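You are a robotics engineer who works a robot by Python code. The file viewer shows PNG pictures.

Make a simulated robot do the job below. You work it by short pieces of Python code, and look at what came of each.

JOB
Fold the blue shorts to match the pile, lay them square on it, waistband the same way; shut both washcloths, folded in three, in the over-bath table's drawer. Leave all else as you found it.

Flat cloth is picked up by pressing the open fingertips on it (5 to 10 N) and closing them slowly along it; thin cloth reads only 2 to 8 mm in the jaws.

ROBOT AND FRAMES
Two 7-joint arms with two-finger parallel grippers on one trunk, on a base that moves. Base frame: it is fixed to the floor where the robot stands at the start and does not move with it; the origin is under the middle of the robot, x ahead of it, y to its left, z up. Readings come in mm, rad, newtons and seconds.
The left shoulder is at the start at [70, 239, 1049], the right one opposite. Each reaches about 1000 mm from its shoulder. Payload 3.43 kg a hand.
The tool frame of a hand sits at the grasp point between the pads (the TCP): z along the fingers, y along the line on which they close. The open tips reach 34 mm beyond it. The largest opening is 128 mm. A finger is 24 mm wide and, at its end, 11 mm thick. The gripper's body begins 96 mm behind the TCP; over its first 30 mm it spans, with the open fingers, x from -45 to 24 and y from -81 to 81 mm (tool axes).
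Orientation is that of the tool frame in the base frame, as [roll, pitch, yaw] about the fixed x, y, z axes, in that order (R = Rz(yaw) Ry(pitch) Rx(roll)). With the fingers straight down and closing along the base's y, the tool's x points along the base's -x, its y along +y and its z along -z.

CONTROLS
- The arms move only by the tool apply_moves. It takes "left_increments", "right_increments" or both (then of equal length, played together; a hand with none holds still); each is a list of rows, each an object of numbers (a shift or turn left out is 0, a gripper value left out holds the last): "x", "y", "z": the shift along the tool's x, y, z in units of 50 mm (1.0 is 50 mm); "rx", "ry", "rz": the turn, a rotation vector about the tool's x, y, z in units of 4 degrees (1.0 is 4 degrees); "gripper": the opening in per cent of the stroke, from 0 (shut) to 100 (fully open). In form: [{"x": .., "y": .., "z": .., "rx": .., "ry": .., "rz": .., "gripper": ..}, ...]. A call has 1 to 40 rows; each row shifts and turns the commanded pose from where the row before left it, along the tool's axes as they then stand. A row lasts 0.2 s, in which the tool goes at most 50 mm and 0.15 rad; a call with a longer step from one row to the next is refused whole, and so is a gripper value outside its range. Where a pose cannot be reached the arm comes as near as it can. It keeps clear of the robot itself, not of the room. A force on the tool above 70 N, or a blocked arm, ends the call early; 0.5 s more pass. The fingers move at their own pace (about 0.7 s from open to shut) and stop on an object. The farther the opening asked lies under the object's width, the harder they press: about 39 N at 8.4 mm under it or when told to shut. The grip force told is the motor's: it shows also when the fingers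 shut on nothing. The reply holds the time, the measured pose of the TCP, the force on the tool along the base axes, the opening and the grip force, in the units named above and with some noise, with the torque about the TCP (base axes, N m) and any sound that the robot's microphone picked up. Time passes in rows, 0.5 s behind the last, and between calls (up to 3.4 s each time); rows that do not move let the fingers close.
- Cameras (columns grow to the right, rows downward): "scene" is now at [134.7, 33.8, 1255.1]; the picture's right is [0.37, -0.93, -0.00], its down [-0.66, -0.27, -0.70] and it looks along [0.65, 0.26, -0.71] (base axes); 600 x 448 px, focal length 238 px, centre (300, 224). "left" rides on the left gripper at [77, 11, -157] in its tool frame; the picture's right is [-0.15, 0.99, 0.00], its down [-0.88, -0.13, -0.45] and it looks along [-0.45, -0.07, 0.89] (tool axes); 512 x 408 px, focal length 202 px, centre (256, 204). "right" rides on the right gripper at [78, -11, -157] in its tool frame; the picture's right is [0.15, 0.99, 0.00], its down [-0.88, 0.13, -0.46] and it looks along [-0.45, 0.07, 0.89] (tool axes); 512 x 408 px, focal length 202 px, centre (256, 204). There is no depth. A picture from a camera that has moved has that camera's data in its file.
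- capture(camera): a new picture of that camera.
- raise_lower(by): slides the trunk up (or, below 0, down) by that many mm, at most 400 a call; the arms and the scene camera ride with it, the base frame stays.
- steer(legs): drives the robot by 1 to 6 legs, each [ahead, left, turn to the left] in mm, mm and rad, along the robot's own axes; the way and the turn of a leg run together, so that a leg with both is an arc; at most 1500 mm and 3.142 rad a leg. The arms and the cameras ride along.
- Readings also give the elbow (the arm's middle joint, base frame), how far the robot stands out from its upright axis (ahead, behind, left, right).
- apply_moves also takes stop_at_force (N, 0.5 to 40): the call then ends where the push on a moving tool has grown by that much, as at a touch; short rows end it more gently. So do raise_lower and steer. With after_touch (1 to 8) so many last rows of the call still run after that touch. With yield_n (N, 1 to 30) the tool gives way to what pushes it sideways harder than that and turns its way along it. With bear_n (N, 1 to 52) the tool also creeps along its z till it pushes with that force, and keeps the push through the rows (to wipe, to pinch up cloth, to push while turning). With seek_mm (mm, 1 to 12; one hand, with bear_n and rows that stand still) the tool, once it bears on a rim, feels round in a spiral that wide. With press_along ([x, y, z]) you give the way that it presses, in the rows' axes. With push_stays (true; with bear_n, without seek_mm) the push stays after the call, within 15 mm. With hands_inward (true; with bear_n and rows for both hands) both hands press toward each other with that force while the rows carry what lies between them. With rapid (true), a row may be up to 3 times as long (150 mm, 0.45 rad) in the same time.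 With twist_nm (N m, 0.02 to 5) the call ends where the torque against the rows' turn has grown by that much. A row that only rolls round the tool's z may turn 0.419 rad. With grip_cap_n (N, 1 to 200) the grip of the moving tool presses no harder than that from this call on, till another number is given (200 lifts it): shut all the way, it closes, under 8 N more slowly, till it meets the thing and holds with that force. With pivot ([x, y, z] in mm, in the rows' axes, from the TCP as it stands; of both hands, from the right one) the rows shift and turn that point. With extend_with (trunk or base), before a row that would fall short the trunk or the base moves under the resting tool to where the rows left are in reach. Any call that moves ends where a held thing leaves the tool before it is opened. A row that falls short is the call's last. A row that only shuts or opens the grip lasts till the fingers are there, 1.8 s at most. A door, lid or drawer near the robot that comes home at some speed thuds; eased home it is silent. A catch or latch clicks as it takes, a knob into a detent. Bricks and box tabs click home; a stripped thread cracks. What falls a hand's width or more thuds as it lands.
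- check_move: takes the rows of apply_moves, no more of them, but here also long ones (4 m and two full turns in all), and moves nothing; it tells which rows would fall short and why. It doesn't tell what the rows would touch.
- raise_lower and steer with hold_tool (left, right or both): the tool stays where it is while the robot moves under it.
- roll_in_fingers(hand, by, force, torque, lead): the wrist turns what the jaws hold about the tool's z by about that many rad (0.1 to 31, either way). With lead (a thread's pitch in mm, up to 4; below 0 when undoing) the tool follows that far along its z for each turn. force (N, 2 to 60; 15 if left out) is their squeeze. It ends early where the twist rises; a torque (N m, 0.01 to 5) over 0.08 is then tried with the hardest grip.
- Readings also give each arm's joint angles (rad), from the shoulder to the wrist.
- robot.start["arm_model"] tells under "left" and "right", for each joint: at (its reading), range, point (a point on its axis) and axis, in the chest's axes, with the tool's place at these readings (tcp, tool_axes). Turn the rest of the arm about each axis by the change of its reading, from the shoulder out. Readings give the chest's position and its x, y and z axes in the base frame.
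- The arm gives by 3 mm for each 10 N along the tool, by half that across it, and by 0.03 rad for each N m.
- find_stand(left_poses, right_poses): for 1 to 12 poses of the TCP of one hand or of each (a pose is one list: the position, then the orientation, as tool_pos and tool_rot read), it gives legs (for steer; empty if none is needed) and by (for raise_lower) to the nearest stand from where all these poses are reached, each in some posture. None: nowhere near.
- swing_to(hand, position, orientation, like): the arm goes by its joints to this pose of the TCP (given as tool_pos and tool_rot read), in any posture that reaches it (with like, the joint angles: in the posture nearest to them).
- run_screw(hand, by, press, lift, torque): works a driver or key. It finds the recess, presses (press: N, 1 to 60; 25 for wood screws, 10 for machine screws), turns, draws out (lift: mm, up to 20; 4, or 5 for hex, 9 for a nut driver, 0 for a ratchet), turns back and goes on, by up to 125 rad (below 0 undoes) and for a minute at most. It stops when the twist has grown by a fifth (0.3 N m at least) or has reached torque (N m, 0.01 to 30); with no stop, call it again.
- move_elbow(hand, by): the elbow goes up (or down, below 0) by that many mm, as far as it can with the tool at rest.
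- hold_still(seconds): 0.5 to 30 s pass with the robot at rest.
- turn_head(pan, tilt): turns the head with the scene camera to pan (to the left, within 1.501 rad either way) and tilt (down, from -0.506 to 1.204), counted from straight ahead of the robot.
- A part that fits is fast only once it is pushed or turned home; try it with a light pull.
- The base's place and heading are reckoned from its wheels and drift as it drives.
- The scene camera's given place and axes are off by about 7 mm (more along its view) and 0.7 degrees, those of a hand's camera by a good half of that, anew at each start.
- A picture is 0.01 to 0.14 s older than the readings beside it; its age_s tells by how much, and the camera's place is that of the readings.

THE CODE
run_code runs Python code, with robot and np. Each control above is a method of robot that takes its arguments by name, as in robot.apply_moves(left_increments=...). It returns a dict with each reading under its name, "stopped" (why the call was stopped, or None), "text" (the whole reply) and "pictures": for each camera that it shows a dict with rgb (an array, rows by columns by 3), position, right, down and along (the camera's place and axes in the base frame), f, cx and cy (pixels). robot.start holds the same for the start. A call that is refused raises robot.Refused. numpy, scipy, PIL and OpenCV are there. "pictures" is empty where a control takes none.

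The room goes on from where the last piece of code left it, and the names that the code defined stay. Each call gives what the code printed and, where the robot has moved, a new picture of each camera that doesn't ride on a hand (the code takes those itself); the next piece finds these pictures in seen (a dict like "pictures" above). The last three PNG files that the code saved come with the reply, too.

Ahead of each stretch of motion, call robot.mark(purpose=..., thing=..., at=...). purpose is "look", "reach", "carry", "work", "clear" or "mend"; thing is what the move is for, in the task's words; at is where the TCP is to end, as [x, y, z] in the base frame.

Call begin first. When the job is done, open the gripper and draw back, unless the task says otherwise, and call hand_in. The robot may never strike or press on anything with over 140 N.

Request:
begin()

```text
The code runs in /workdir/runs/start0.
time: 0.0
left_tool_pos: [385.6, 352.7, 871.9]
left_tool_rot: [-3.14, 0.0, -3.14]
left_wrist_force: [0.0, 0.0, 0.0]
left_moment: [0.0, 0.0, 0.0]
left_width: 127.9
left_grasp_force: 0.0
left_joint angles: [-0.393, 2.192, 0.284, 2.435, 1.84, -1.033, 1.005]
left_elbow: [197.0, 582.0, 1274.0]
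right_tool_pos: [440.8, -30.4, 906.3]
right_tool_rot: [-3.142, -0.002, 3.14]
right_wrist_force: [0.0, 0.0, 0.0]
right_moment: [0.0, 0.0, 0.0]
right_width: 127.9
right_grasp_force: 0.0
right_joint angles: [1.67, 0.368, -1.396, 2.14, -1.381, 1.696, -1.349]
right_elbow: [479.0, -364.0, 1095.0]
trunk travel left (down, up): [-529.0, 411.0]
robot x, y, heading: [2.7, -0.8, -0.001]
stands out: [550.0, 300.0, 670.0, 430.0]
chest position: [3.5, 1.3, 1048.6]
chest axes: [[1.0, 0.0, -0.0034], [0.0, 1.0, -0.0012], [0.0034, 0.0012, 1.0]]
head pan, tilt: [0.382, 0.792]
at 0 s; pictures: scene
```

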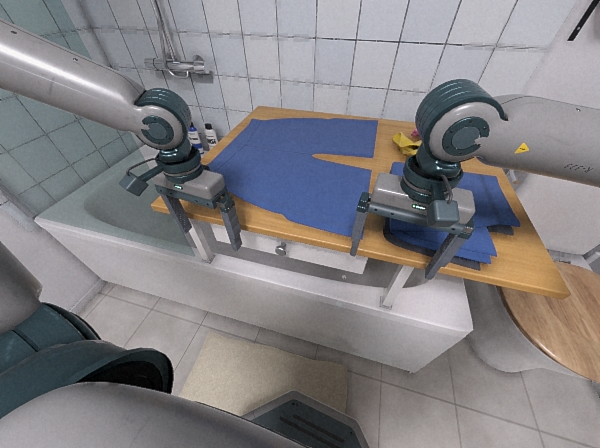

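```python
from PIL import Image
import json
print({k:v for k,v in robot.start.items() if k not in('pictures','text')})
def save(p,name,scale=2):
    im=Image.fromarray(p['rgb']); im=im.resize((im.width*scale,im.height*scale),Image.LANCZOS); im.save(name)
P={}
for c in ['scene','left','right']:
    r=robot.capture(camera=c); p=r['pictures'][c]; P[c]=p
    print(c,{k:v for k,v in p.items() if k!='rgb'})
    save(p,c+'.png')
```

```text
{'stopped': None, 'time': 0.0, 'left_tool_pos': [385.6, 352.7, 871.9], 'left_tool_rot': [-3.14, 0.0, -3.14], 'left_wrist_force': [0.0, 0.0, 0.0], 'left_moment': [0.0, 0.0, 0.0], 'left_width': 127.9, 'left_grasp_force': 0.0, 'left_joint angles': [-0.393, 2.192, 0.284, 2.435, 1.84, -1.033, 1.005], 'left_elbow': [197.0, 582.0, 1274.0], 'right_tool_pos': [440.8, -30.4, 906.3], 'right_tool_rot': [-3.142, -0.002, 3.14], 'right_wrist_force': [0.0, 0.0, 0.0], 'right_moment': [0.0, 0.0, 0.0], 'right_width': 127.9, 'right_grasp_force': 0.0, 'right_joint angles': [1.67, 0.368, -1.396, 2.14, -1.381, 1.696, -1.349], 'right_elbow': [479.0, -364.0, 1095.0], 'trunk travel left (down, up)': [-529.0, 411.0], 'robot x, y, heading': [2.7, -0.8, -0.001], 'stands out': [550.0, 300.0, 670.0, 430.0], 'chest position': [3.5, 1.3, 1048.6], 'chest axes': [[1.0, 0.0, -0.0034], [0.0, 1.0, -0.0012], [0.0034, 0.0012, 1.0]], 'head pan, tilt': [0.382, 0.792], 'arm_model': {'left': {'at': [-0.39305, 2.19266, 0.28501, 2.43491, 1.83975, -1.03323, 1.00531], 'range': [[-1.15192, 2.96706], [-0.40143, 2.56563], [-2.56563, 2.56563], [0.03491, 2.51327], [-2.86234, 2.86234], [-2.00713, 2.00713], [-3.00197, 3.00197]], 'point': [[66.5, 162.0, 0.8], [66.5, 238.2, 0.9], [94.9, 342.6, 70.3], [193.1, 580.8, 227.1], [272.0, 516.0, 179.8], [378.3, 350.3, 63.1], [378.7, 350.3, 8.1]], 'axis':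 [[0.0, -1.0, -0.0012], [0.9251, 0.0005, -0.3798], [-0.2213, -0.8121, -0.5399], [-0.0362, 0.5601, -0.8277], [-0.4646, 0.7238, 0.5101], [-0.8434, -0.5373, -0.0057], [-0.006, -0.0012, 1.0]], 'slides': [False, False, False, False, False, False, False], 'tcp': [379.7, 350.6, -172.9], 'tool_axes': [[-1.0, -0.0017, -0.006], [-0.0017, 1.0, 0.0012], [0.006, 0.0012, -1.0]]}, 'right': {'at': [1.67028, 0.36861, -1.39557, 2.13908, -1.38021, 1.69698, -1.34896], 'range': [[-1.15192, 2.96706], [-0.40143, 2.56563], [-2.56563, 2.56563], [0.03491, 2.51327], [-2.86234, 2.86234], [-2.00713, 2.00713], [-3.00197, 3.00197]], 'point': [[66.5, -164.5, 0.4], [66.5, -240.7, 0.3], [185.7, -287.0, 12.5], [474.9, -365.1, 48.0], [483.0, -254.7, 68.0], [433.3, -33.1, 96.9], [433.6, -33.0, 41.9]], 'axis': [[0.0, -1.0, -0.0012], [0.1026, 0.0012, -0.9947], [0.9279, -0.3604, 0.0953], [-0.1636, -0.1639, 0.9728], [-0.217, 0.9679, 0.1265], [-0.9759, -0.218, -0.0061], [0.0058, 0.002, -1.0]], 'slides': [False, False, False, False, False, False, False], 'tcp': [434.7, -32.6, -139.1], 'tool_axes': [[-1.0, 0.002, -0.0058], [0.002, 1.0, 0.002], [0.0058, 0.002, -1.0]]}}}
scene {'position': array([ 134.7,   33.8, 1255.1]), 'right': array([ 3.728e-01, -9.279e-01, -1.000e-04]), 'down': array([-0.6633, -0.2664, -0.6993]), 'along': array([ 0.6489,  0.2608, -0.7148]), 'f': 237.7, 'cx': 300.0, 'cy': 224.0, 'age_s': 0.015}
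left {'position': array([ 307.2,  365. , 1029.3]), 'right': array([ 1.459e-01,  9.893e-01, -3.000e-04]), 'down': array([ 0.8815, -0.1299,  0.454 ]), 'along': array([ 0.4492, -0.0665, -0.891 ]), 'f': 202.4, 'cx': 256.0, 'cy': 204.0, 'age_s': 0.035}
right {'position': array([ 363.7,  -41.2, 1063. ]), 'right': array([-0.1433,  0.9897,  0.0012]), 'down': array([0.8818, 0.1271, 0.4542]), 'along': array([ 0.4494,  0.0661, -0.8909]), 'f': 202.4, 'cx': 256.0, 'cy': 204.0, 'age_s': 0.027}
at 0 s; pictures: scene.png, left.png, right.png
```

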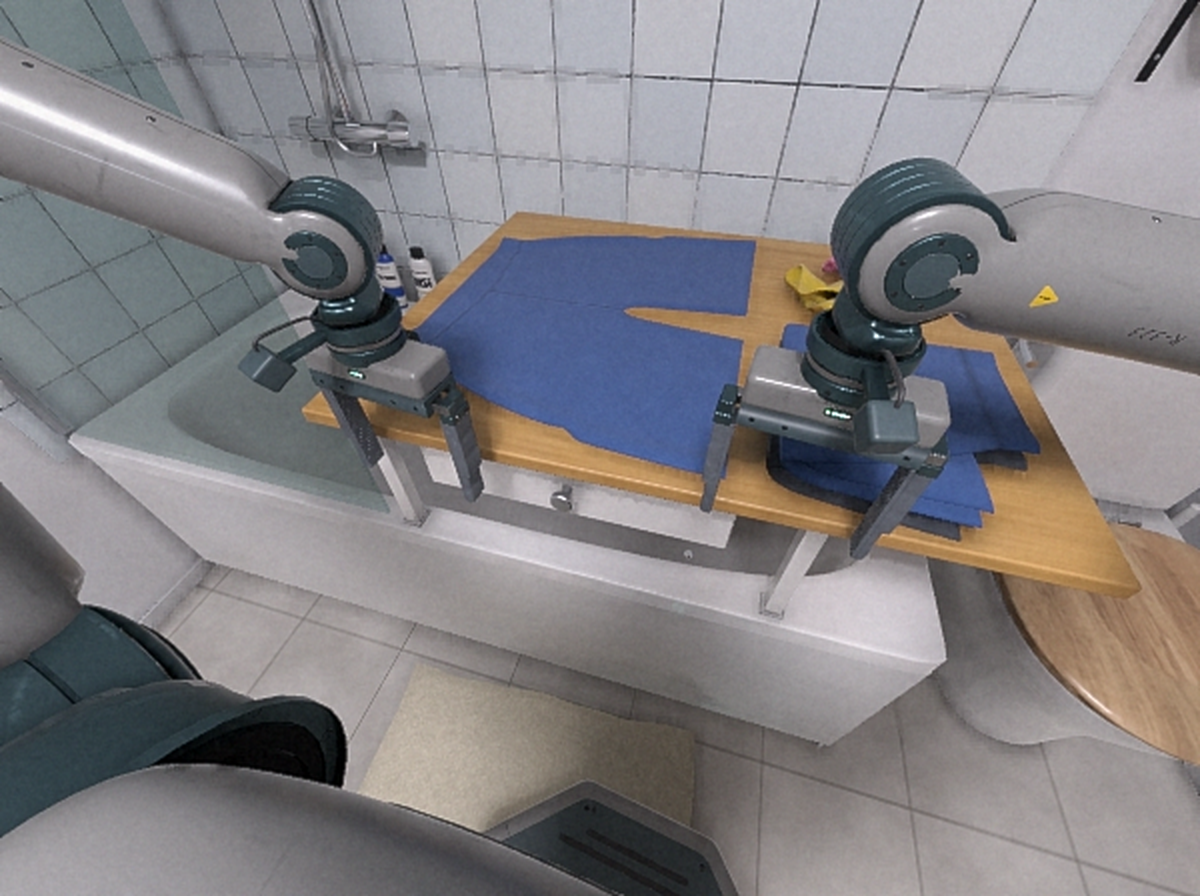

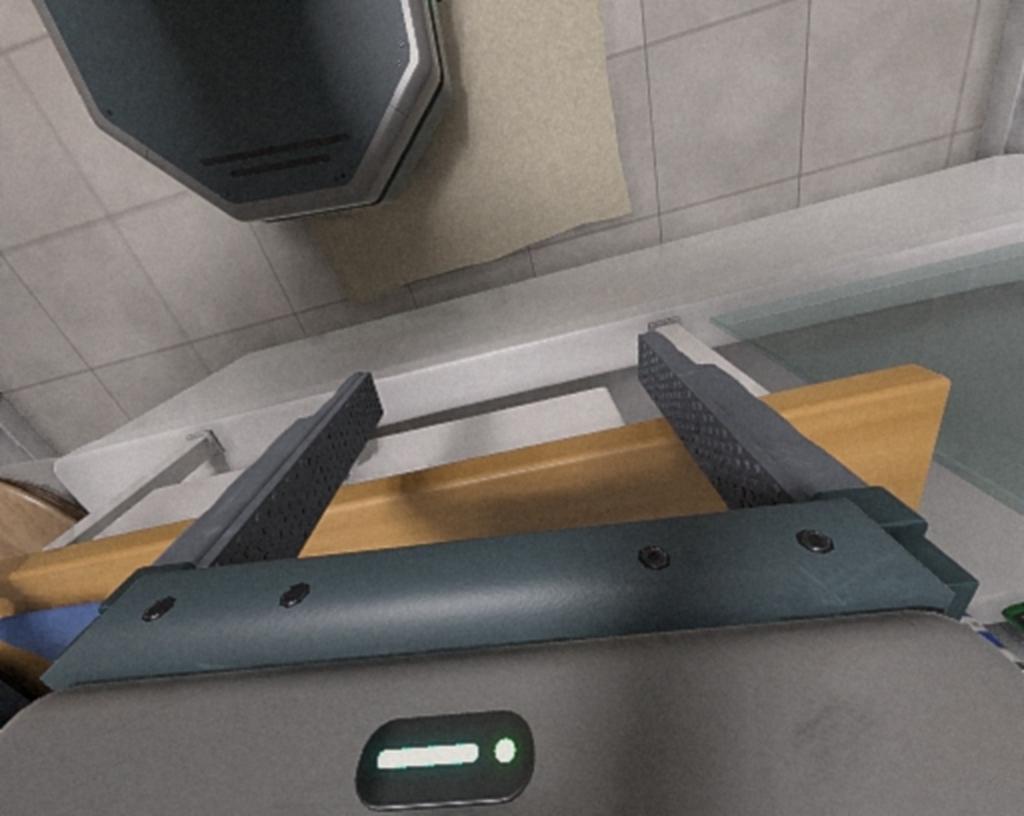

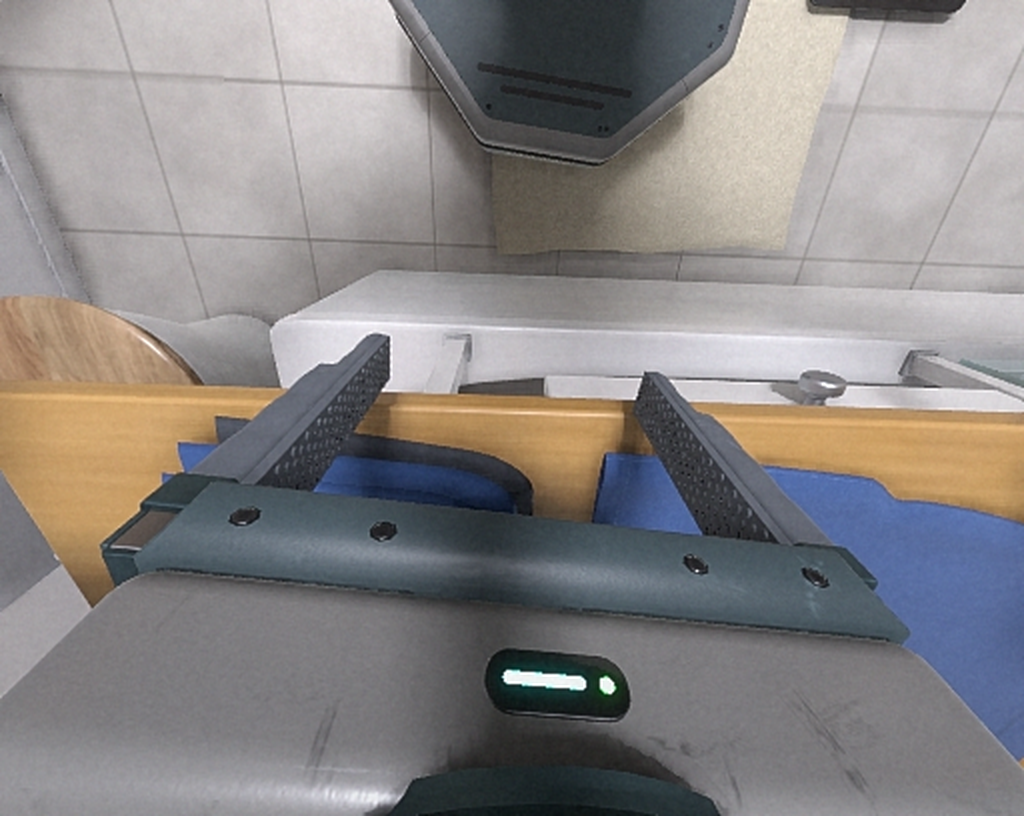

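```python
def ray(p,u,v):
    d=p['along']+p['right']*(u-p['cx'])/p['f']+p['down']*(v-p['cy'])/p['f']
    return np.array(p['position'],float),d/np.linalg.norm(d)
def tri(*obs):
    A=np.zeros((3,3));b=np.zeros(3);R=[]
    for p,u,v in obs:
        o,d=ray(p,u,v);M=np.eye(3)-np.outer(d,d);A+=M;b+=M@o;R.append((o,M))
    x=np.linalg.solve(A,b)
    return x.round(1),[round(float(np.linalg.norm(M@(x-o))),1) for o,M in R]
def onz(p,u,v,z):
    o,d=ray(p,u,v);return (o+d*(z-o[2])/d[2]).round(1)
def proj(p,X):
    q=np.array(X,float)-p['position'];w=q@p['along']
    return np.array([p['cx']+p['f']*(q@p['right'])/w,p['cy']+p['f']*(q@p['down'])/w])
def crop(p,box,name,scale=5):
    im=Image.fromarray(p['rgb']).crop(box);im=im.resize((im.width*scale,im.height*scale),Image.BICUBIC);im.save(name)
print('knob',tri((P['scene'],281,249.5),(P['right'],410,191.5)))
print('shorts notch',tri((P['scene'],282.5,213.5),(P['right'],447,248)))
print('table corner',tri((P['scene'],152,203.5),(P['left'],474,190)))
print('pile corner',tri((P['scene'],480,268.5),(P['right'],108,208.5)))
crop(P['scene'],(360,100,600,310),'a.png',5)
crop(P['scene'],(140,90,400,290),'b.png',5)
```

```text
knob (array([455.9, 212.6, 782.9]), [6.1, 6.1])
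shorts notch (array([497.9, 224.6, 864.4]), [6.5, 6.5])
table corner (array([386.2, 501. , 902.3]), [4.8, 4.8])
pile corner (array([ 480. , -174.9,  889.1]), [3.9, 3.9])
at 0 s; pictures: a.png, b.png
```

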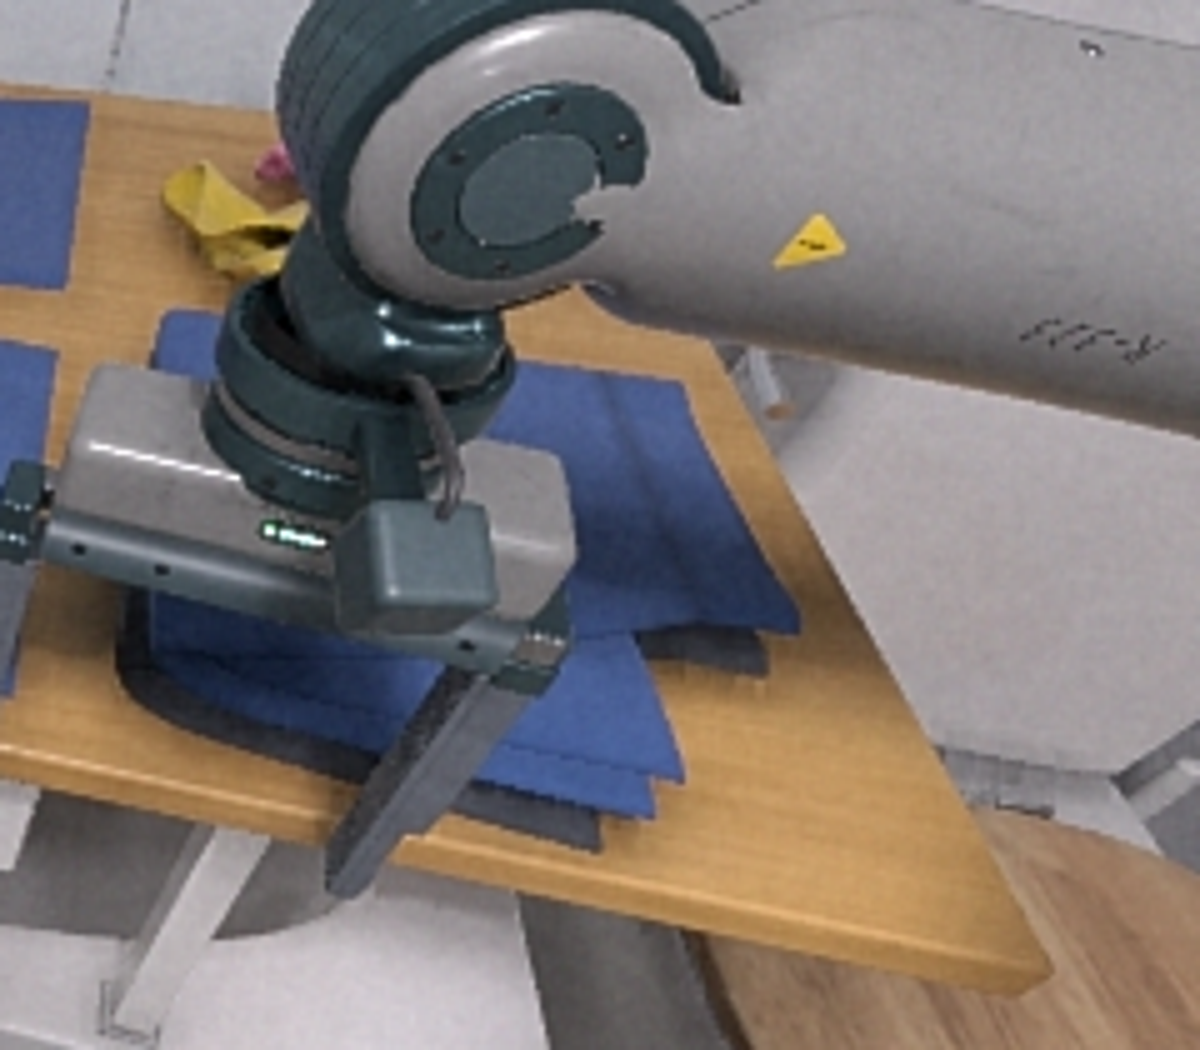

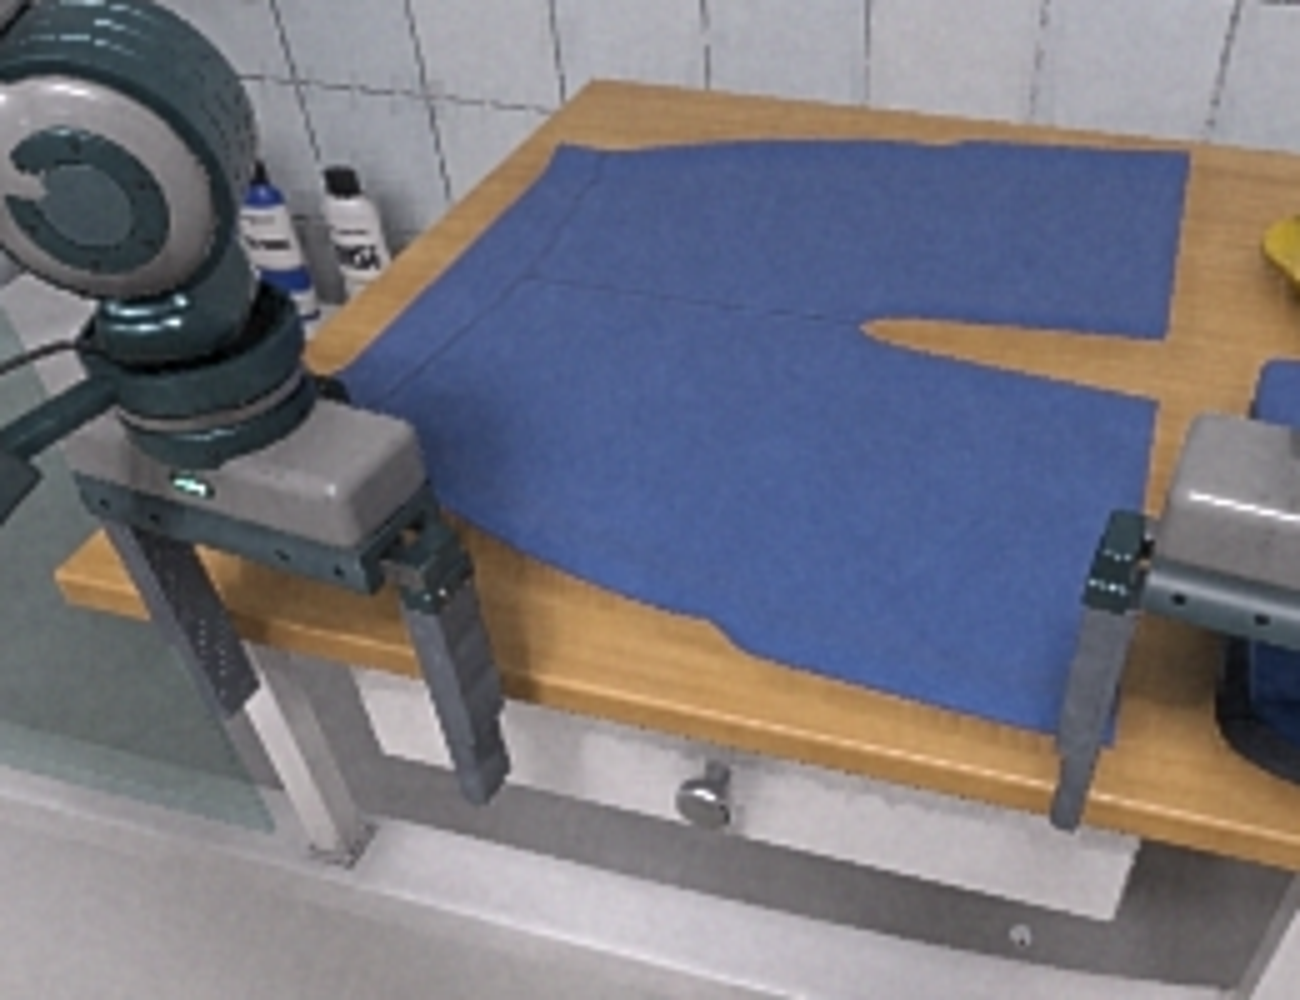

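```python
s=P['scene']
for z in (840,865):
  print(z)
  for n,(u,v) in dict(tFL=(151.5,204.5),tBL=(258.5,106),tFR=(570,294),tR=(502,167),wb_far=(251.5,119),hem_far=(378,120.5),hem_far_in=(373.5,157.5),hem_near_in=(371.5,170),hem_near=(363,239),crotch=(312.5,155.5),yellow=(405,145),pink=(415,132),pileBL=(393,162),pileBR=(497,176),pileR=(520,226),pileFR=(491,263)).items():
    print(n,onz(s,u,v,z))
for h,pts in (('right',[(0,190),(256,200),(511,208)]),('left',[(10,280),(250,225),(458,183)])):
  for z in (820,840,865):
    print(h,z,[onz(P[h],u,v,z) for u,v in pts])
```

```text
840
tFL [431.7 578.3 840. ]
tBL [1165.7  660.5  840. ]
tFR [ 530.  -359.1  840. ]
tR [ 987.9 -318.1  840. ]
wb_far [1020.2  614.5  840. ]
hem_far [1207.   106.9  840. ]
hem_far_in [894.   72.5 840. ]
hem_near_in [815.4  65.3 840. ]
hem_near [520.8  32.7 840. ]
crotch [829.9 267.3 840. ]
yellow [1024.4  -18.3  840. ]
pink [1149.6  -45.6  840. ]
pileBL [889.2   8.3 840. ]
pileBR [ 924.7 -295.   840. ]
pileR [ 703.9 -311.9  840. ]
pileFR [ 554.8 -230.6  840. ]
865
tFL [413.9 545.5 865. ]
tBL [1103.6  622.8  865. ]
tFR [ 506.2 -335.5  865. ]
tR [ 936.6 -296.9  865. ]
wb_far [966.9 579.5 865. ]
hem_far [1142.5  102.5  865. ]
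hem_far_in [848.3  70.2 865. ]
hem_near_in [774.4  63.4 865. ]
hem_near [497.5  32.8 865. ]
crotch [788.  253.3 865. ]
yellow [970.8 -15.2 865. ]
pink [1088.4  -40.9  865. ]
pileBL [843.8   9.8 865. ]
pileBR [ 877.1 -275.2  865. ]
pileR [ 669.6 -291.1  865. ]
pileFR [ 529.5 -214.7  865. ]
right 820 [array([ 513.5, -355.4,  820. ]), array([480.3, -24. , 820. ]), array([442.7, 321.9, 820. ])]
right 840 [array([ 501.2, -329.5,  840. ]), array([470.7, -25.4, 840. ]), array([436.2, 292. , 840. ])]
right 865 [array([ 485.8, -297.2,  865. ]), array([458.7, -27.2, 865. ]), array([428.1, 254.7, 865. ])]
left 820 [array([482.4, -18. , 820. ]), array([440.2, 337.9, 820. ]), array([419.5, 573.4, 820. ])]
left 840 [array([465.7,  18.6, 840. ]), array([427.5, 340.5, 840. ]), array([408.7, 553.5, 840. ])]
left 865 [array([444.7,  64.4, 865. ]), array([411.6, 343.7, 865. ]), array([395.3, 528.6, 865. ])]
at 0 s; pictures: none, as the robot has not moved
```

```python
print('glass foot',tri((s,195,255.5),(P['left'],356,160)))
print('leg foot L',tri((s,208,262),(P['left'],330,159.5)),tri((s,208,262),(P['right'],454,176)))
print('tub corner top',tri((s,472.5,330),(P['right'],136,163)))
print('tub corner floor',tri((s,413,372),(P['right'],188,135)), onz(s,413,372,0),onz(P['right'],188,135,0))
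print('mat corner',tri((s,208,332),(P['left'],315.5,106)),onz(s,208,332,0))
print('tub floor left',onz(s,103,281,0),onz(P['left'],500,77,0))
print('base front',tri((s,293,390),(P['right'],300,82)),tri((P['left'],122,110),(P['right'],243,74)))
print('drawer corner',tri((s,363,274),(P['right'],273,189)),tri((s,217,241),(P['left'],303,193.5)))
```

```text
glass foot (array([462.3, 568.6, 577.7]), [5.1, 5.1])
leg foot L (array([455.3, 510.5, 575.8]), [7.2, 7.2]) (array([472.3, 526.1, 539.9]), [7.9, 7.9])
tub corner top (array([ 533.3, -303.6,  596.7]), [3.0, 3.0])
tub corner floor (array([ 539.1, -311. ,  130.3]), [6.1, 6.1]) [ 585.5 -343.9    0. ] [ 563.8 -355.9    0. ]
mat corner (array([367.3, 614.1,  58.4]), [3.6, 3.6]) [381.8 640.3   0. ]
tub floor left [ 392.  1407.7    0. ] [ 370.2 1421.8    0. ]
base front (array([283.4, 115.3, 212.2]), [7.4, 7.4]) (array([278.9, -95.9, 258.8]), [11.5, 11.5])
drawer corner (array([492.2,   8.1, 746.6]), [1.8, 1.8]) (array([452.3, 419.5, 733.5]), [3.4, 3.4])
at 0 s; pictures: none, as the robot has not moved
```

```python
from scipy.spatial.transform import Rotation as Rot, Slerp
from scipy.interpolate import PchipInterpolator
ST={'r':robot.start}
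def upd(r):
    if 'left_tool_pos' in r: ST['r']=r
    return r
def pose(h):
    r=ST['r'];return np.array(r[h+'_tool_pos'],float),Rot.from_euler('xyz',r[h+'_tool_rot'])
def show(r,hs=('left','right')):
    print('t',r.get('time'),'stopped',r.get('stopped'))
    for h in hs:
        print(h,r[h+'_tool_pos'],r[h+'_tool_rot'],'F',r[h+'_wrist_force'],'w',r[h+'_width'],'g',r[h+'_grasp_force'],'elb',r[h+'_elbow'],'q',r[h+'_joint angles'])
    print('base',r['robot x, y, heading'],'chest',r['chest position'],'head',r['head pan, tilt'])
RD=Rot.from_matrix(np.diag([-1.,1,-1]))
def ori(yaw=0,tilt=0,taz=None):
    # yaw about base z (deg); the fingers lean by tilt (deg) toward azimuth taz (default: yaw)
    if taz is None: taz=yaw
    a=np.radians(taz);ax=np.array([np.sin(a),-np.cos(a),0])
    return Rot.from_rotvec(ax*np.radians(tilt))*Rot.from_euler('z',yaw,degrees=True)*RD
def rows_from(p0,R0,seq):
    rows=[]
    for p,R,g in seq:
        d=R0.inv().apply(p-p0)/50;w=np.degrees((R0.inv()*R).as_rotvec())/4
        row=dict(x=d[0],y=d[1],z=d[2],rx=w[0],ry=w[1],rz=w[2]);row={k:round(float(v),5) for k,v in row.items()}
        if g is not None: row['gripper']=float(np.clip(g,0,100))
        rows.append(row);p0,R0=p,R
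    return rows
def curve(p0,R0,wps,vs=42,vr=0.125):
    Ps=[np.array(p0,float)];Rs=[R0]
    for w in wps:
        Ps.append(np.array(w[0],float));Rs.append(w[1] if len(w)>1 and w[1] is not None else Rs[-1])
    T=[0]
    for i in range(1,len(Ps)):
        T.append(T[-1]+max(np.linalg.norm(Ps[i]-Ps[i-1])/vs,(Rs[i-1].inv()*Rs[i]).magnitude()/vr,0.05))
    T=np.array(T)
    return T,PchipInterpolator(T,np.array(Ps)),Slerp(T,Rot.concatenate(Rs))
def ease(n,k=2):
    v=np.ones(n)
    for i in range(min(k,n)):
        f=(i+1)/(k+1);v[i]=min(v[i],f);v[-1-i]=min(v[-1-i],f)
    return np.cumsum(v)/v.sum()
def seq_of(p0,R0,wps,n=None,vs=40,vr=0.125,grip=None,gfrom=0.0):
    T,fp,fr=curve(p0,R0,wps,vs,vr)
    fixed=n is not None
    if n is None: n=int(np.ceil(T[-1]))+2
    while True:
        ts=np.clip(ease(n)*T[-1],0,T[-1])
        seq=[(fp(t),fr(t),grip if (grip is not None and (i+1)/n>=gfrom) else None) for i,t in enumerate(ts)]
        pp=[p0]+[q[0] for q in seq];rr=[R0]+[q[1] for q in seq]
        ok=all(np.linalg.norm(pp[i+1]-pp[i])<49.5 and (rr[i].inv()*rr[i+1]).magnitude()<0.148 for i in range(n))
        if ok or fixed: return seq
        n+=1
def plan(left=None,right=None,n=None,vs=40,vr=0.125,gl=None,gr=None,gfrom=0.0):
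    H={h:(w,g) for h,w,g in (('left',left,gl),('right',right,gr)) if w is not None}
    if n is None: n=max(len(seq_of(*pose(h),w,None,vs,vr)) for h,(w,g) in H.items())
    return {h+'_increments':rows_from(*pose(h),seq_of(*pose(h),w,n,vs,vr,g,gfrom)) for h,(w,g) in H.items()}
def go(left=None,right=None,n=None,vs=40,vr=0.125,gl=None,gr=None,gfrom=0.0,**kw):
    r=upd(robot.apply_moves(**plan(left,right,n,vs,vr,gl,gr,gfrom),**kw));return r
def chk(left=None,right=None,**kw):
    r=robot.check_move(**plan(left,right,**kw));print(r['text']);return r
def cap(c,name=None,scale=2):
    p=robot.capture(camera=c)['pictures'][c]
    if name: save(p,name,scale)
    return p
robot.mark(purpose='look',thing='pile and washcloths',at=[330,-420,1080])
r=upd(robot.raise_lower(by=250,hold_tool='left'));show(r)
chk(right=[([330,-420,1080],ori(0))])
```

```text
t 4.3 stopped None
left [385.9, 352.9, 871.3] [-3.138, -0.002, -3.14] F [0.1, -0.1, -0.3] w 127.9 g 0.1 elb [368.0, 534.0, 1394.0] q [-1.159, 2.367, 0.218, 2.299, 0.941, -0.62, 1.644]
right [441.4, -29.9, 1156.1] [-3.14, -0.002, 3.14] F [-0.7, 0.2, 0.1] w 127.9 g 0.1 elb [479.0, -363.0, 1345.0] q [1.67, 0.367, -1.395, 2.14, -1.379, 1.698, -1.346]
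base [2.7, -0.8, -0.001] chest [5.0, 1.6, 1298.6] head [0.382, 0.792]
right hand would fall short: row 8, 9, 10 (row 8: joint 4 at its end (1 is at the shoulder); short by 19.0 mm and 0.0 rad; another posture of the arm reaches the last pose; with extend_with the robot looks for a place from which the rows are in reach)
at 4 s; pictures: scene
```

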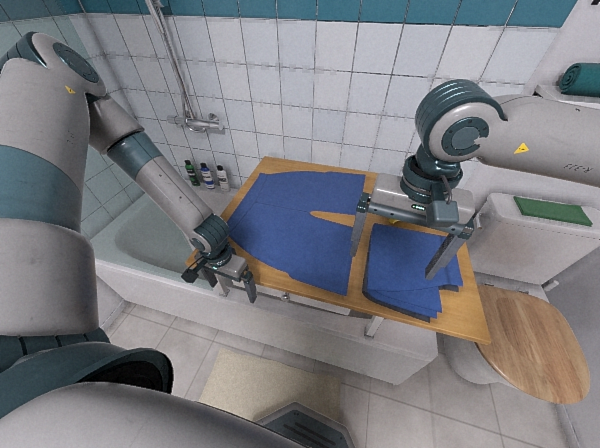

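```python
s2=seen['scene'];save(s2,'s.png')
print({k:v for k,v in s2.items() if k!='rgb'})
print(onz(s2,520,440,0),onz(s2,545,410,0),onz(s2,585,400,420),onz(s2,590,380,420))
for n,a,b in (('tBL',(258.5,106),(264.5,156.5)),('tFR',(570,294),(491,341.5)),('crotch',(312.5,155.5),(310,212)),('wbfar',(251.5,119),(260,173.5)),('hemfar',(378,120.5),(365,174.5)),('pileR',(520,226),(463,285.5))):
    print(n,tri((s,*a),(s2,*b)))
chk(right=[([400,-380,960],ori(0))])
```

```text
{'position': array([ 136.3,   34.1, 1505. ]), 'right': array([ 3.729e-01, -9.279e-01, -3.000e-04]), 'down': array([-0.6636, -0.2664, -0.699 ]), 'along': array([ 0.6485,  0.2609, -0.7151]), 'f': 237.7, 'cx': 300.0, 'cy': 224.0, 'age_s': 0.028}
[ 571.6 -901.9   -0. ] [  748.6 -1043.6    -0. ] [ 668.  -888.9  420. ] [ 753.5 -932.4  420. ]
tBL (array([1104.9,  623.4,  864.5]), [0.2, 0.2])
tFR (array([ 515.1, -343.3,  856.2]), [0.7, 0.7])
crotch (array([801.6, 258.1, 856.9]), [0.3, 0.3])
wbfar (array([938.9, 559.2, 878.6]), [1.7, 1.7])
hemfar (array([1123.3,  102.5,  872.4]), [1.2, 1.2])
pileR (array([ 642.9, -274. ,  884.7]), [0.7, 0.7])
every row is in reach
at 4 s; pictures: scene, s.png
```

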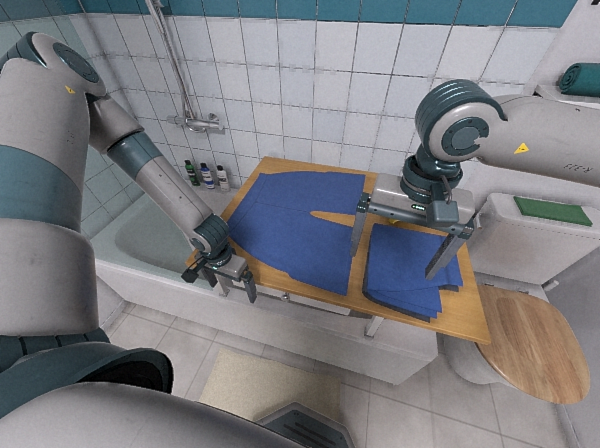

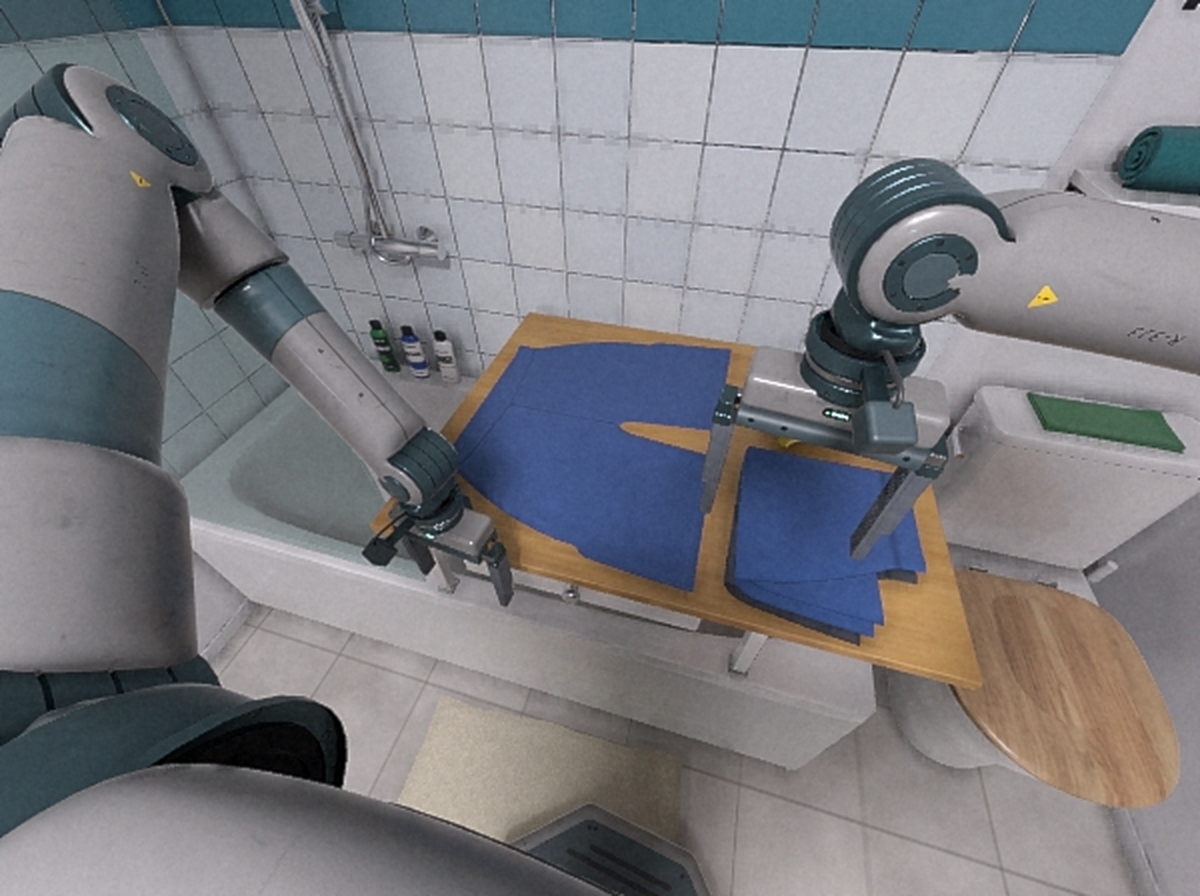

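```python
robot.mark(purpose='look',thing='pile and washcloths',at=[400,-380,960])
r=go(right=[([400,-380,960],ori(0))]);
r=upd(robot.turn_head(pan=0.12,tilt=0.80));show(r)
s3=cap('scene');print({k:v for k,v in s3.items() if k!='rgb'})
crop(s3,(140,130,460,340),'a.png',4)
```

```text
t 9.2 stopped None
left [385.7, 351.7, 872.2] [-3.14, -0.002, -3.14] F [0.6, 0.0, -0.3] w 127.9 g 0.0 elb [369.0, 533.0, 1395.0] q [-1.161, 2.37, 0.218, 2.295, 0.944, -0.618, 1.642]
right [399.0, -380.4, 960.1] [-3.142, -0.002, 3.14] F [0.3, 0.0, 0.0] w 127.9 g 0.2 elb [197.0, -647.0, 1256.0] q [1.234, 1.328, -1.532, 2.337, -1.831, 1.419, -2.114]
base [2.7, -0.8, -0.001] chest [3.9, -0.4, 1299.4] head [0.122, 0.801]
{'position': array([ 140.2,   10. , 1505.3]), 'right': array([ 1.224e-01, -9.925e-01, -7.000e-04]), 'down': array([-0.7143, -0.0876, -0.6944]), 'along': array([ 0.6891,  0.0855, -0.7196]), 'f': 237.7, 'cx': 300.0, 'cy': 224.0, 'age_s': 0.044}
at 9 s; pictures: scene, a.png
```

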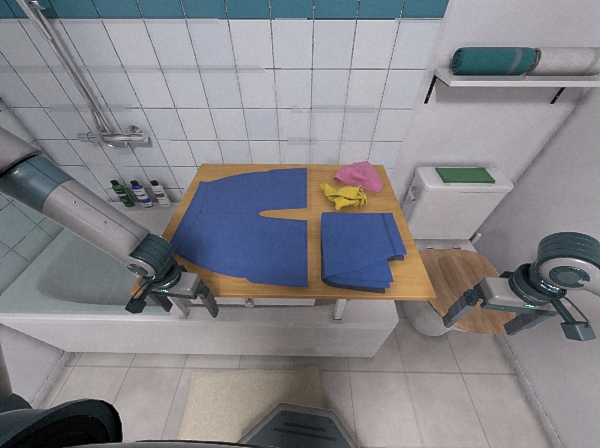

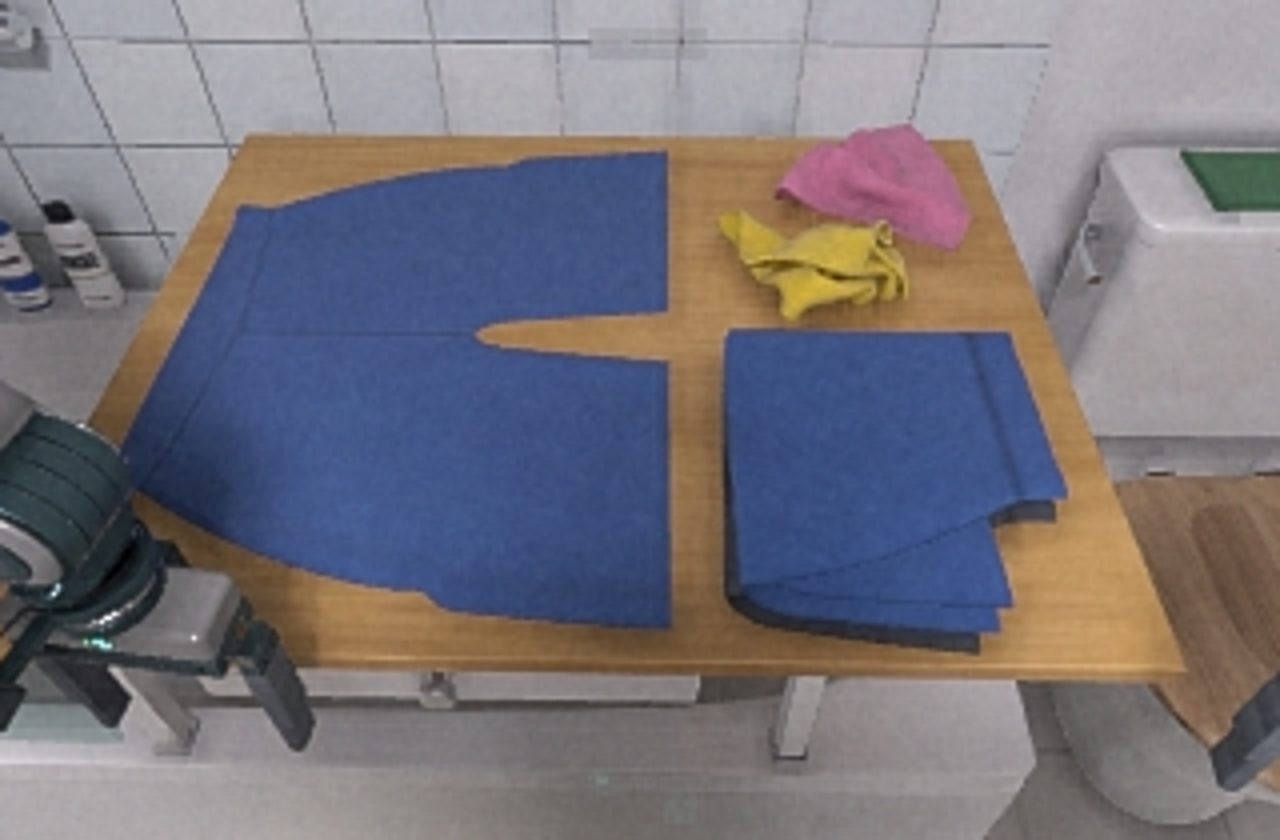

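```python
import cv2
def capavg(c,n=6):
    ps=[robot.capture(camera=c)['pictures'][c] for _ in range(n)]
    p=dict(ps[-1]);p['rgb']=np.mean([q['rgb'].astype(float) for q in ps],0).round().astype(np.uint8)
    for k in('position','right','down','along'): p[k]=np.mean([q[k] for q in ps],0)
    return p
def top(p,z,xr,yr,name=None,sc=1.2,grid=50,marks=()):
    # picture: up = +x, left = +y
    xs=np.arange(xr[1],xr[0],-1/sc);ys=np.arange(yr[1],yr[0],-1/sc)
    X,Y=np.meshgrid(xs,ys,indexing='ij');Q=np.stack([X,Y,np.full_like(X,z)],-1)-p['position']
    w=Q@p['along'];U=p['cx']+p['f']*(Q@p['right'])/w;V=p['cy']+p['f']*(Q@p['down'])/w
    U[w<=0]=-10
    im=cv2.remap(p['rgb'],(U-0.5).astype(np.float32),(V-0.5).astype(np.float32),cv2.INTER_CUBIC)
    if grid:
        ov=im.copy()
        for x in range(int(np.ceil(xr[0]/grid))*grid,int(xr[1]),grid):
            v=int((xr[1]-x)*sc);cv2.line(ov,(0,v),(im.shape[1],v),(255,255,255),1)
        for y in range(int(np.ceil(yr[0]/grid))*grid,int(yr[1]),grid):
            u=int((yr[1]-y)*sc);cv2.line(ov,(u,0),(u,im.shape[0]),(255,255,255),1)
        im=cv2.addWeighted(im,0.8,ov,0.2,0)
        for x in range(int(np.ceil(xr[0]/grid))*grid,int(xr[1]),grid):
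            cv2.putText(im,str(x),(2,int((xr[1]-x)*sc)-2),0,0.4,(255,0,0),1)
        for y in range(int(np.ceil(yr[0]/grid))*grid,int(yr[1]),grid):
            cv2.putText(im,str(y),(int((yr[1]-y)*sc)+2,12),0,0.4,(255,0,0),1)
    for m in marks:
        cv2.drawMarker(im,(int((yr[1]-m[1])*sc),int((xr[1]-m[0])*sc)),(255,0,0),cv2.MARKER_CROSS,10,1)
    if name: Image.fromarray(im).save(name)
    return im
s3=capavg('scene',8)
top(s3,858,(380,1220),(-400,680),'a.png')
crop(s3,(310,150,400,220),'b.png',12)
crop(s3,(400,140,520,220),'c.png',8)
```

```text
at 9 s; pictures: a.png, b.png, c.png
```

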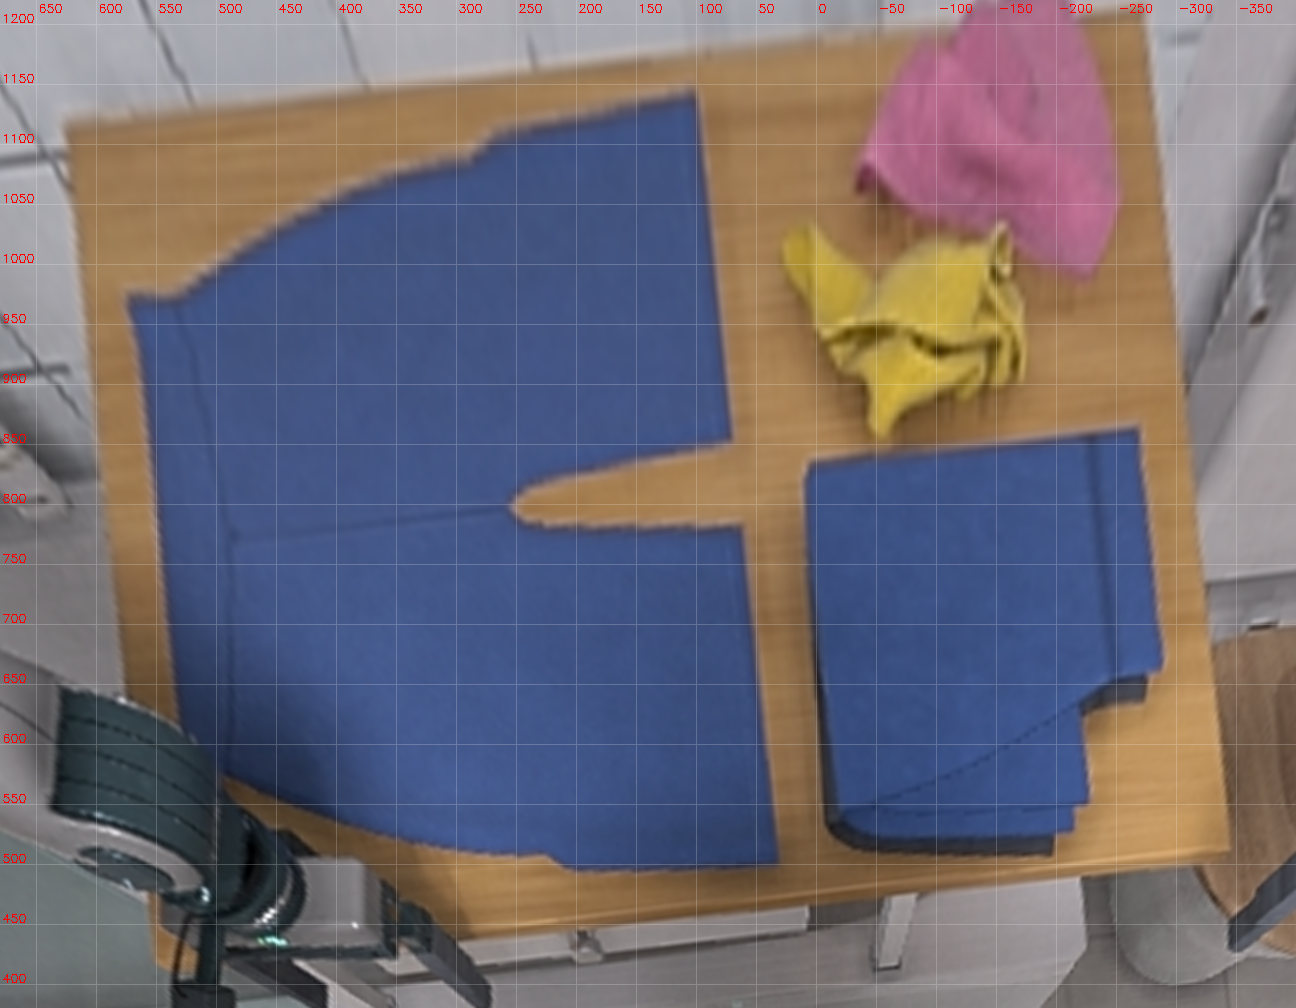

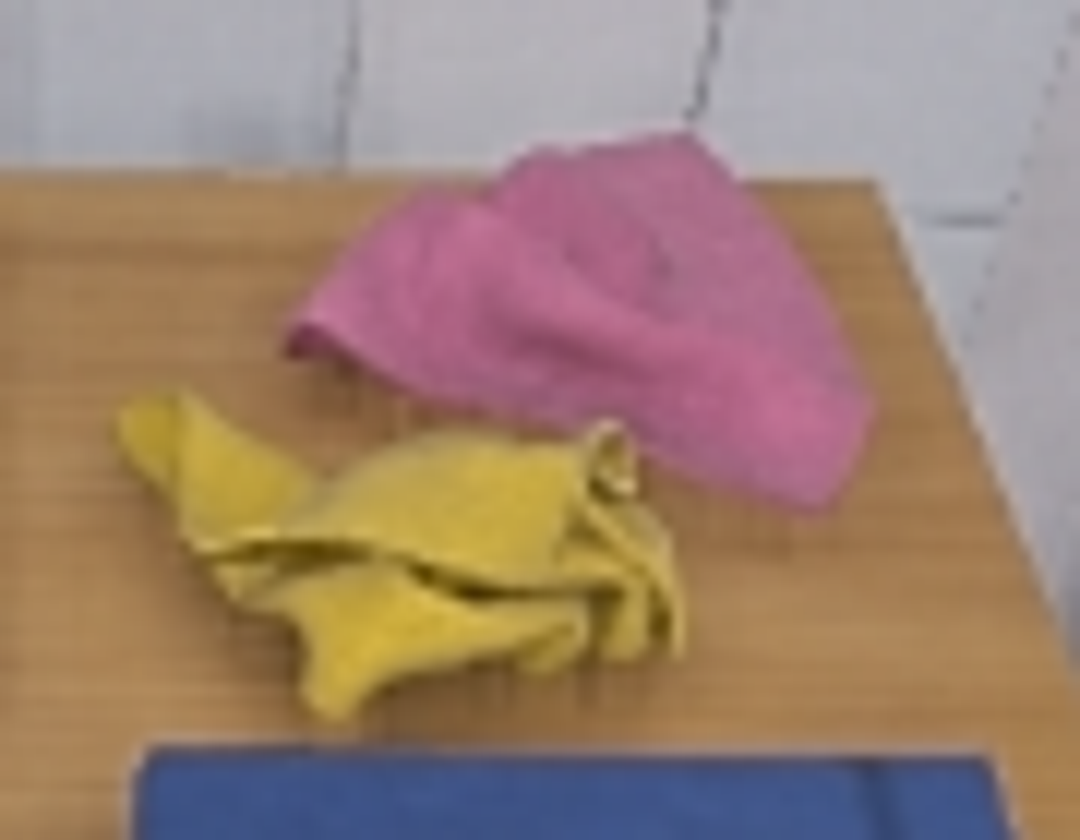

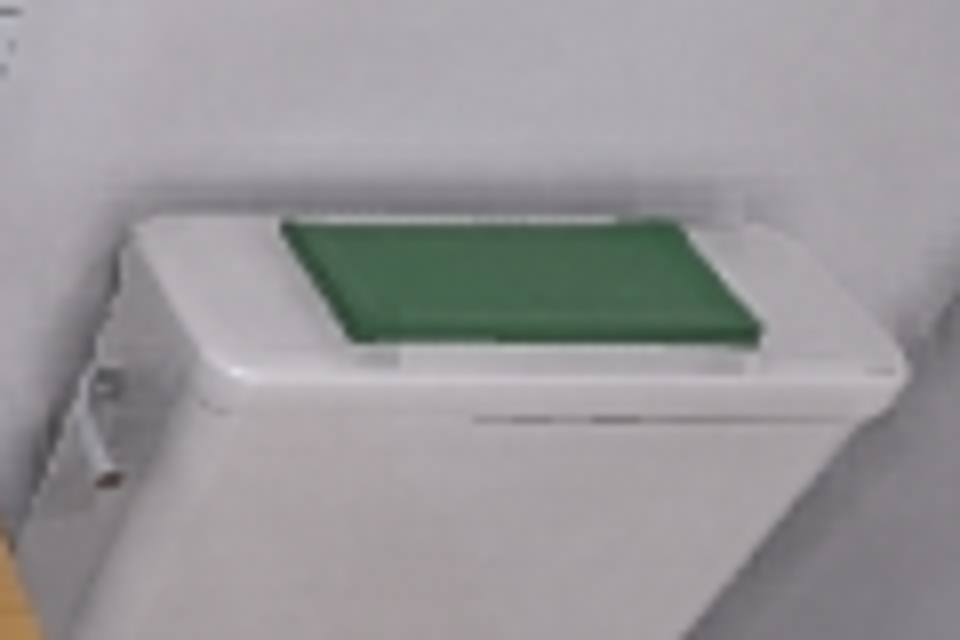

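```python
AM=robot.start['arm_model']
def fk(h,q):
    m=AM[h];R=np.eye(3);t=np.zeros(3);pts=[];axs=[]
    for i in range(7):
        a=np.array(m['axis'][i]);a=a/np.linalg.norm(a);p=np.array(m['point'][i])
        pts.append(R@p+t);axs.append(R@a)
        Ri=Rot.from_rotvec(a*(q[i]-m['at'][i])).as_matrix()
        t=t+R@(p-Ri@p);R=R@Ri
    return R@np.array(m['tcp'])+t,R@np.array(m['tool_axes']).T,np.array(pts),np.array(axs)
def chest(r=None):
    r=r or ST['r'];return np.array(r['chest position']),np.array(r['chest axes']).T
for h in('left','right'):
    c,C=chest();p,R,pts,_=fk(h,ST['r'][h+'_joint angles']);print(h,(C@p+c).round(),(C@pts[3]+c).round(),ST['r'][h+'_tool_pos'],ST['r'][h+'_elbow'])
    for q in ([0]*7,[1.57,0,0,0,0,0,0],[1.57,0,0,1,0,0,0]):
        p,R,pts,_=fk(h,q);print(q,p.round(),pts[[1,3,5]].round().tolist())
pl=capavg('left',4);pr=capavg('right',4)
save(pl,'a.png');save(pr,'b.png');save(s3,'c.png')
```

```text
left [383. 351. 874.] [ 369.  531. 1396.] [385.7, 351.7, 872.2] [369.0, 533.0, 1395.0]
[0, 0, 0, 0, 0, 0, 0] [   70.   239. -1000.] [[66.0, 238.0, 1.0], [101.0, 239.0, -427.0], [69.0, 239.0, -764.0]]
[1.57, 0, 0, 0, 0, 0, 0] [1067.  238.    4.] [[66.0, 238.0, 1.0], [495.0, 238.0, 35.0], [831.0, 238.0, 3.0]]
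[1.57, 0, 0, 1, 0, 0, 0] [830. 238. 500.] [[66.0, 238.0, 1.0], [495.0, 238.0, 35.0], [703.0, 238.0, 301.0]]
right [ 397. -381.  961.] [ 198. -649. 1255.] [399.0, -380.4, 960.1] [197.0, -647.0, 1256.0]
[0, 0, 0, 0, 0, 0, 0] [   70.  -240. -1001.] [[66.0, -241.0, 0.0], [101.0, -240.0, -428.0], [69.0, -240.0, -765.0]]
[1.57, 0, 0, 0, 0, 0, 0] [1067. -241.    3.] [[66.0, -241.0, 0.0], [495.0, -241.0, 34.0], [831.0, -241.0, 2.0]]
[1.57, 0, 0, 1, 0, 0, 0] [ 830. -241.  499.] [[66.0, -241.0, 0.0], [495.0, -241.0, 34.0], [703.0, -241.0, 300.0]]
at 9 s; pictures: a.png, b.png, c.png
```

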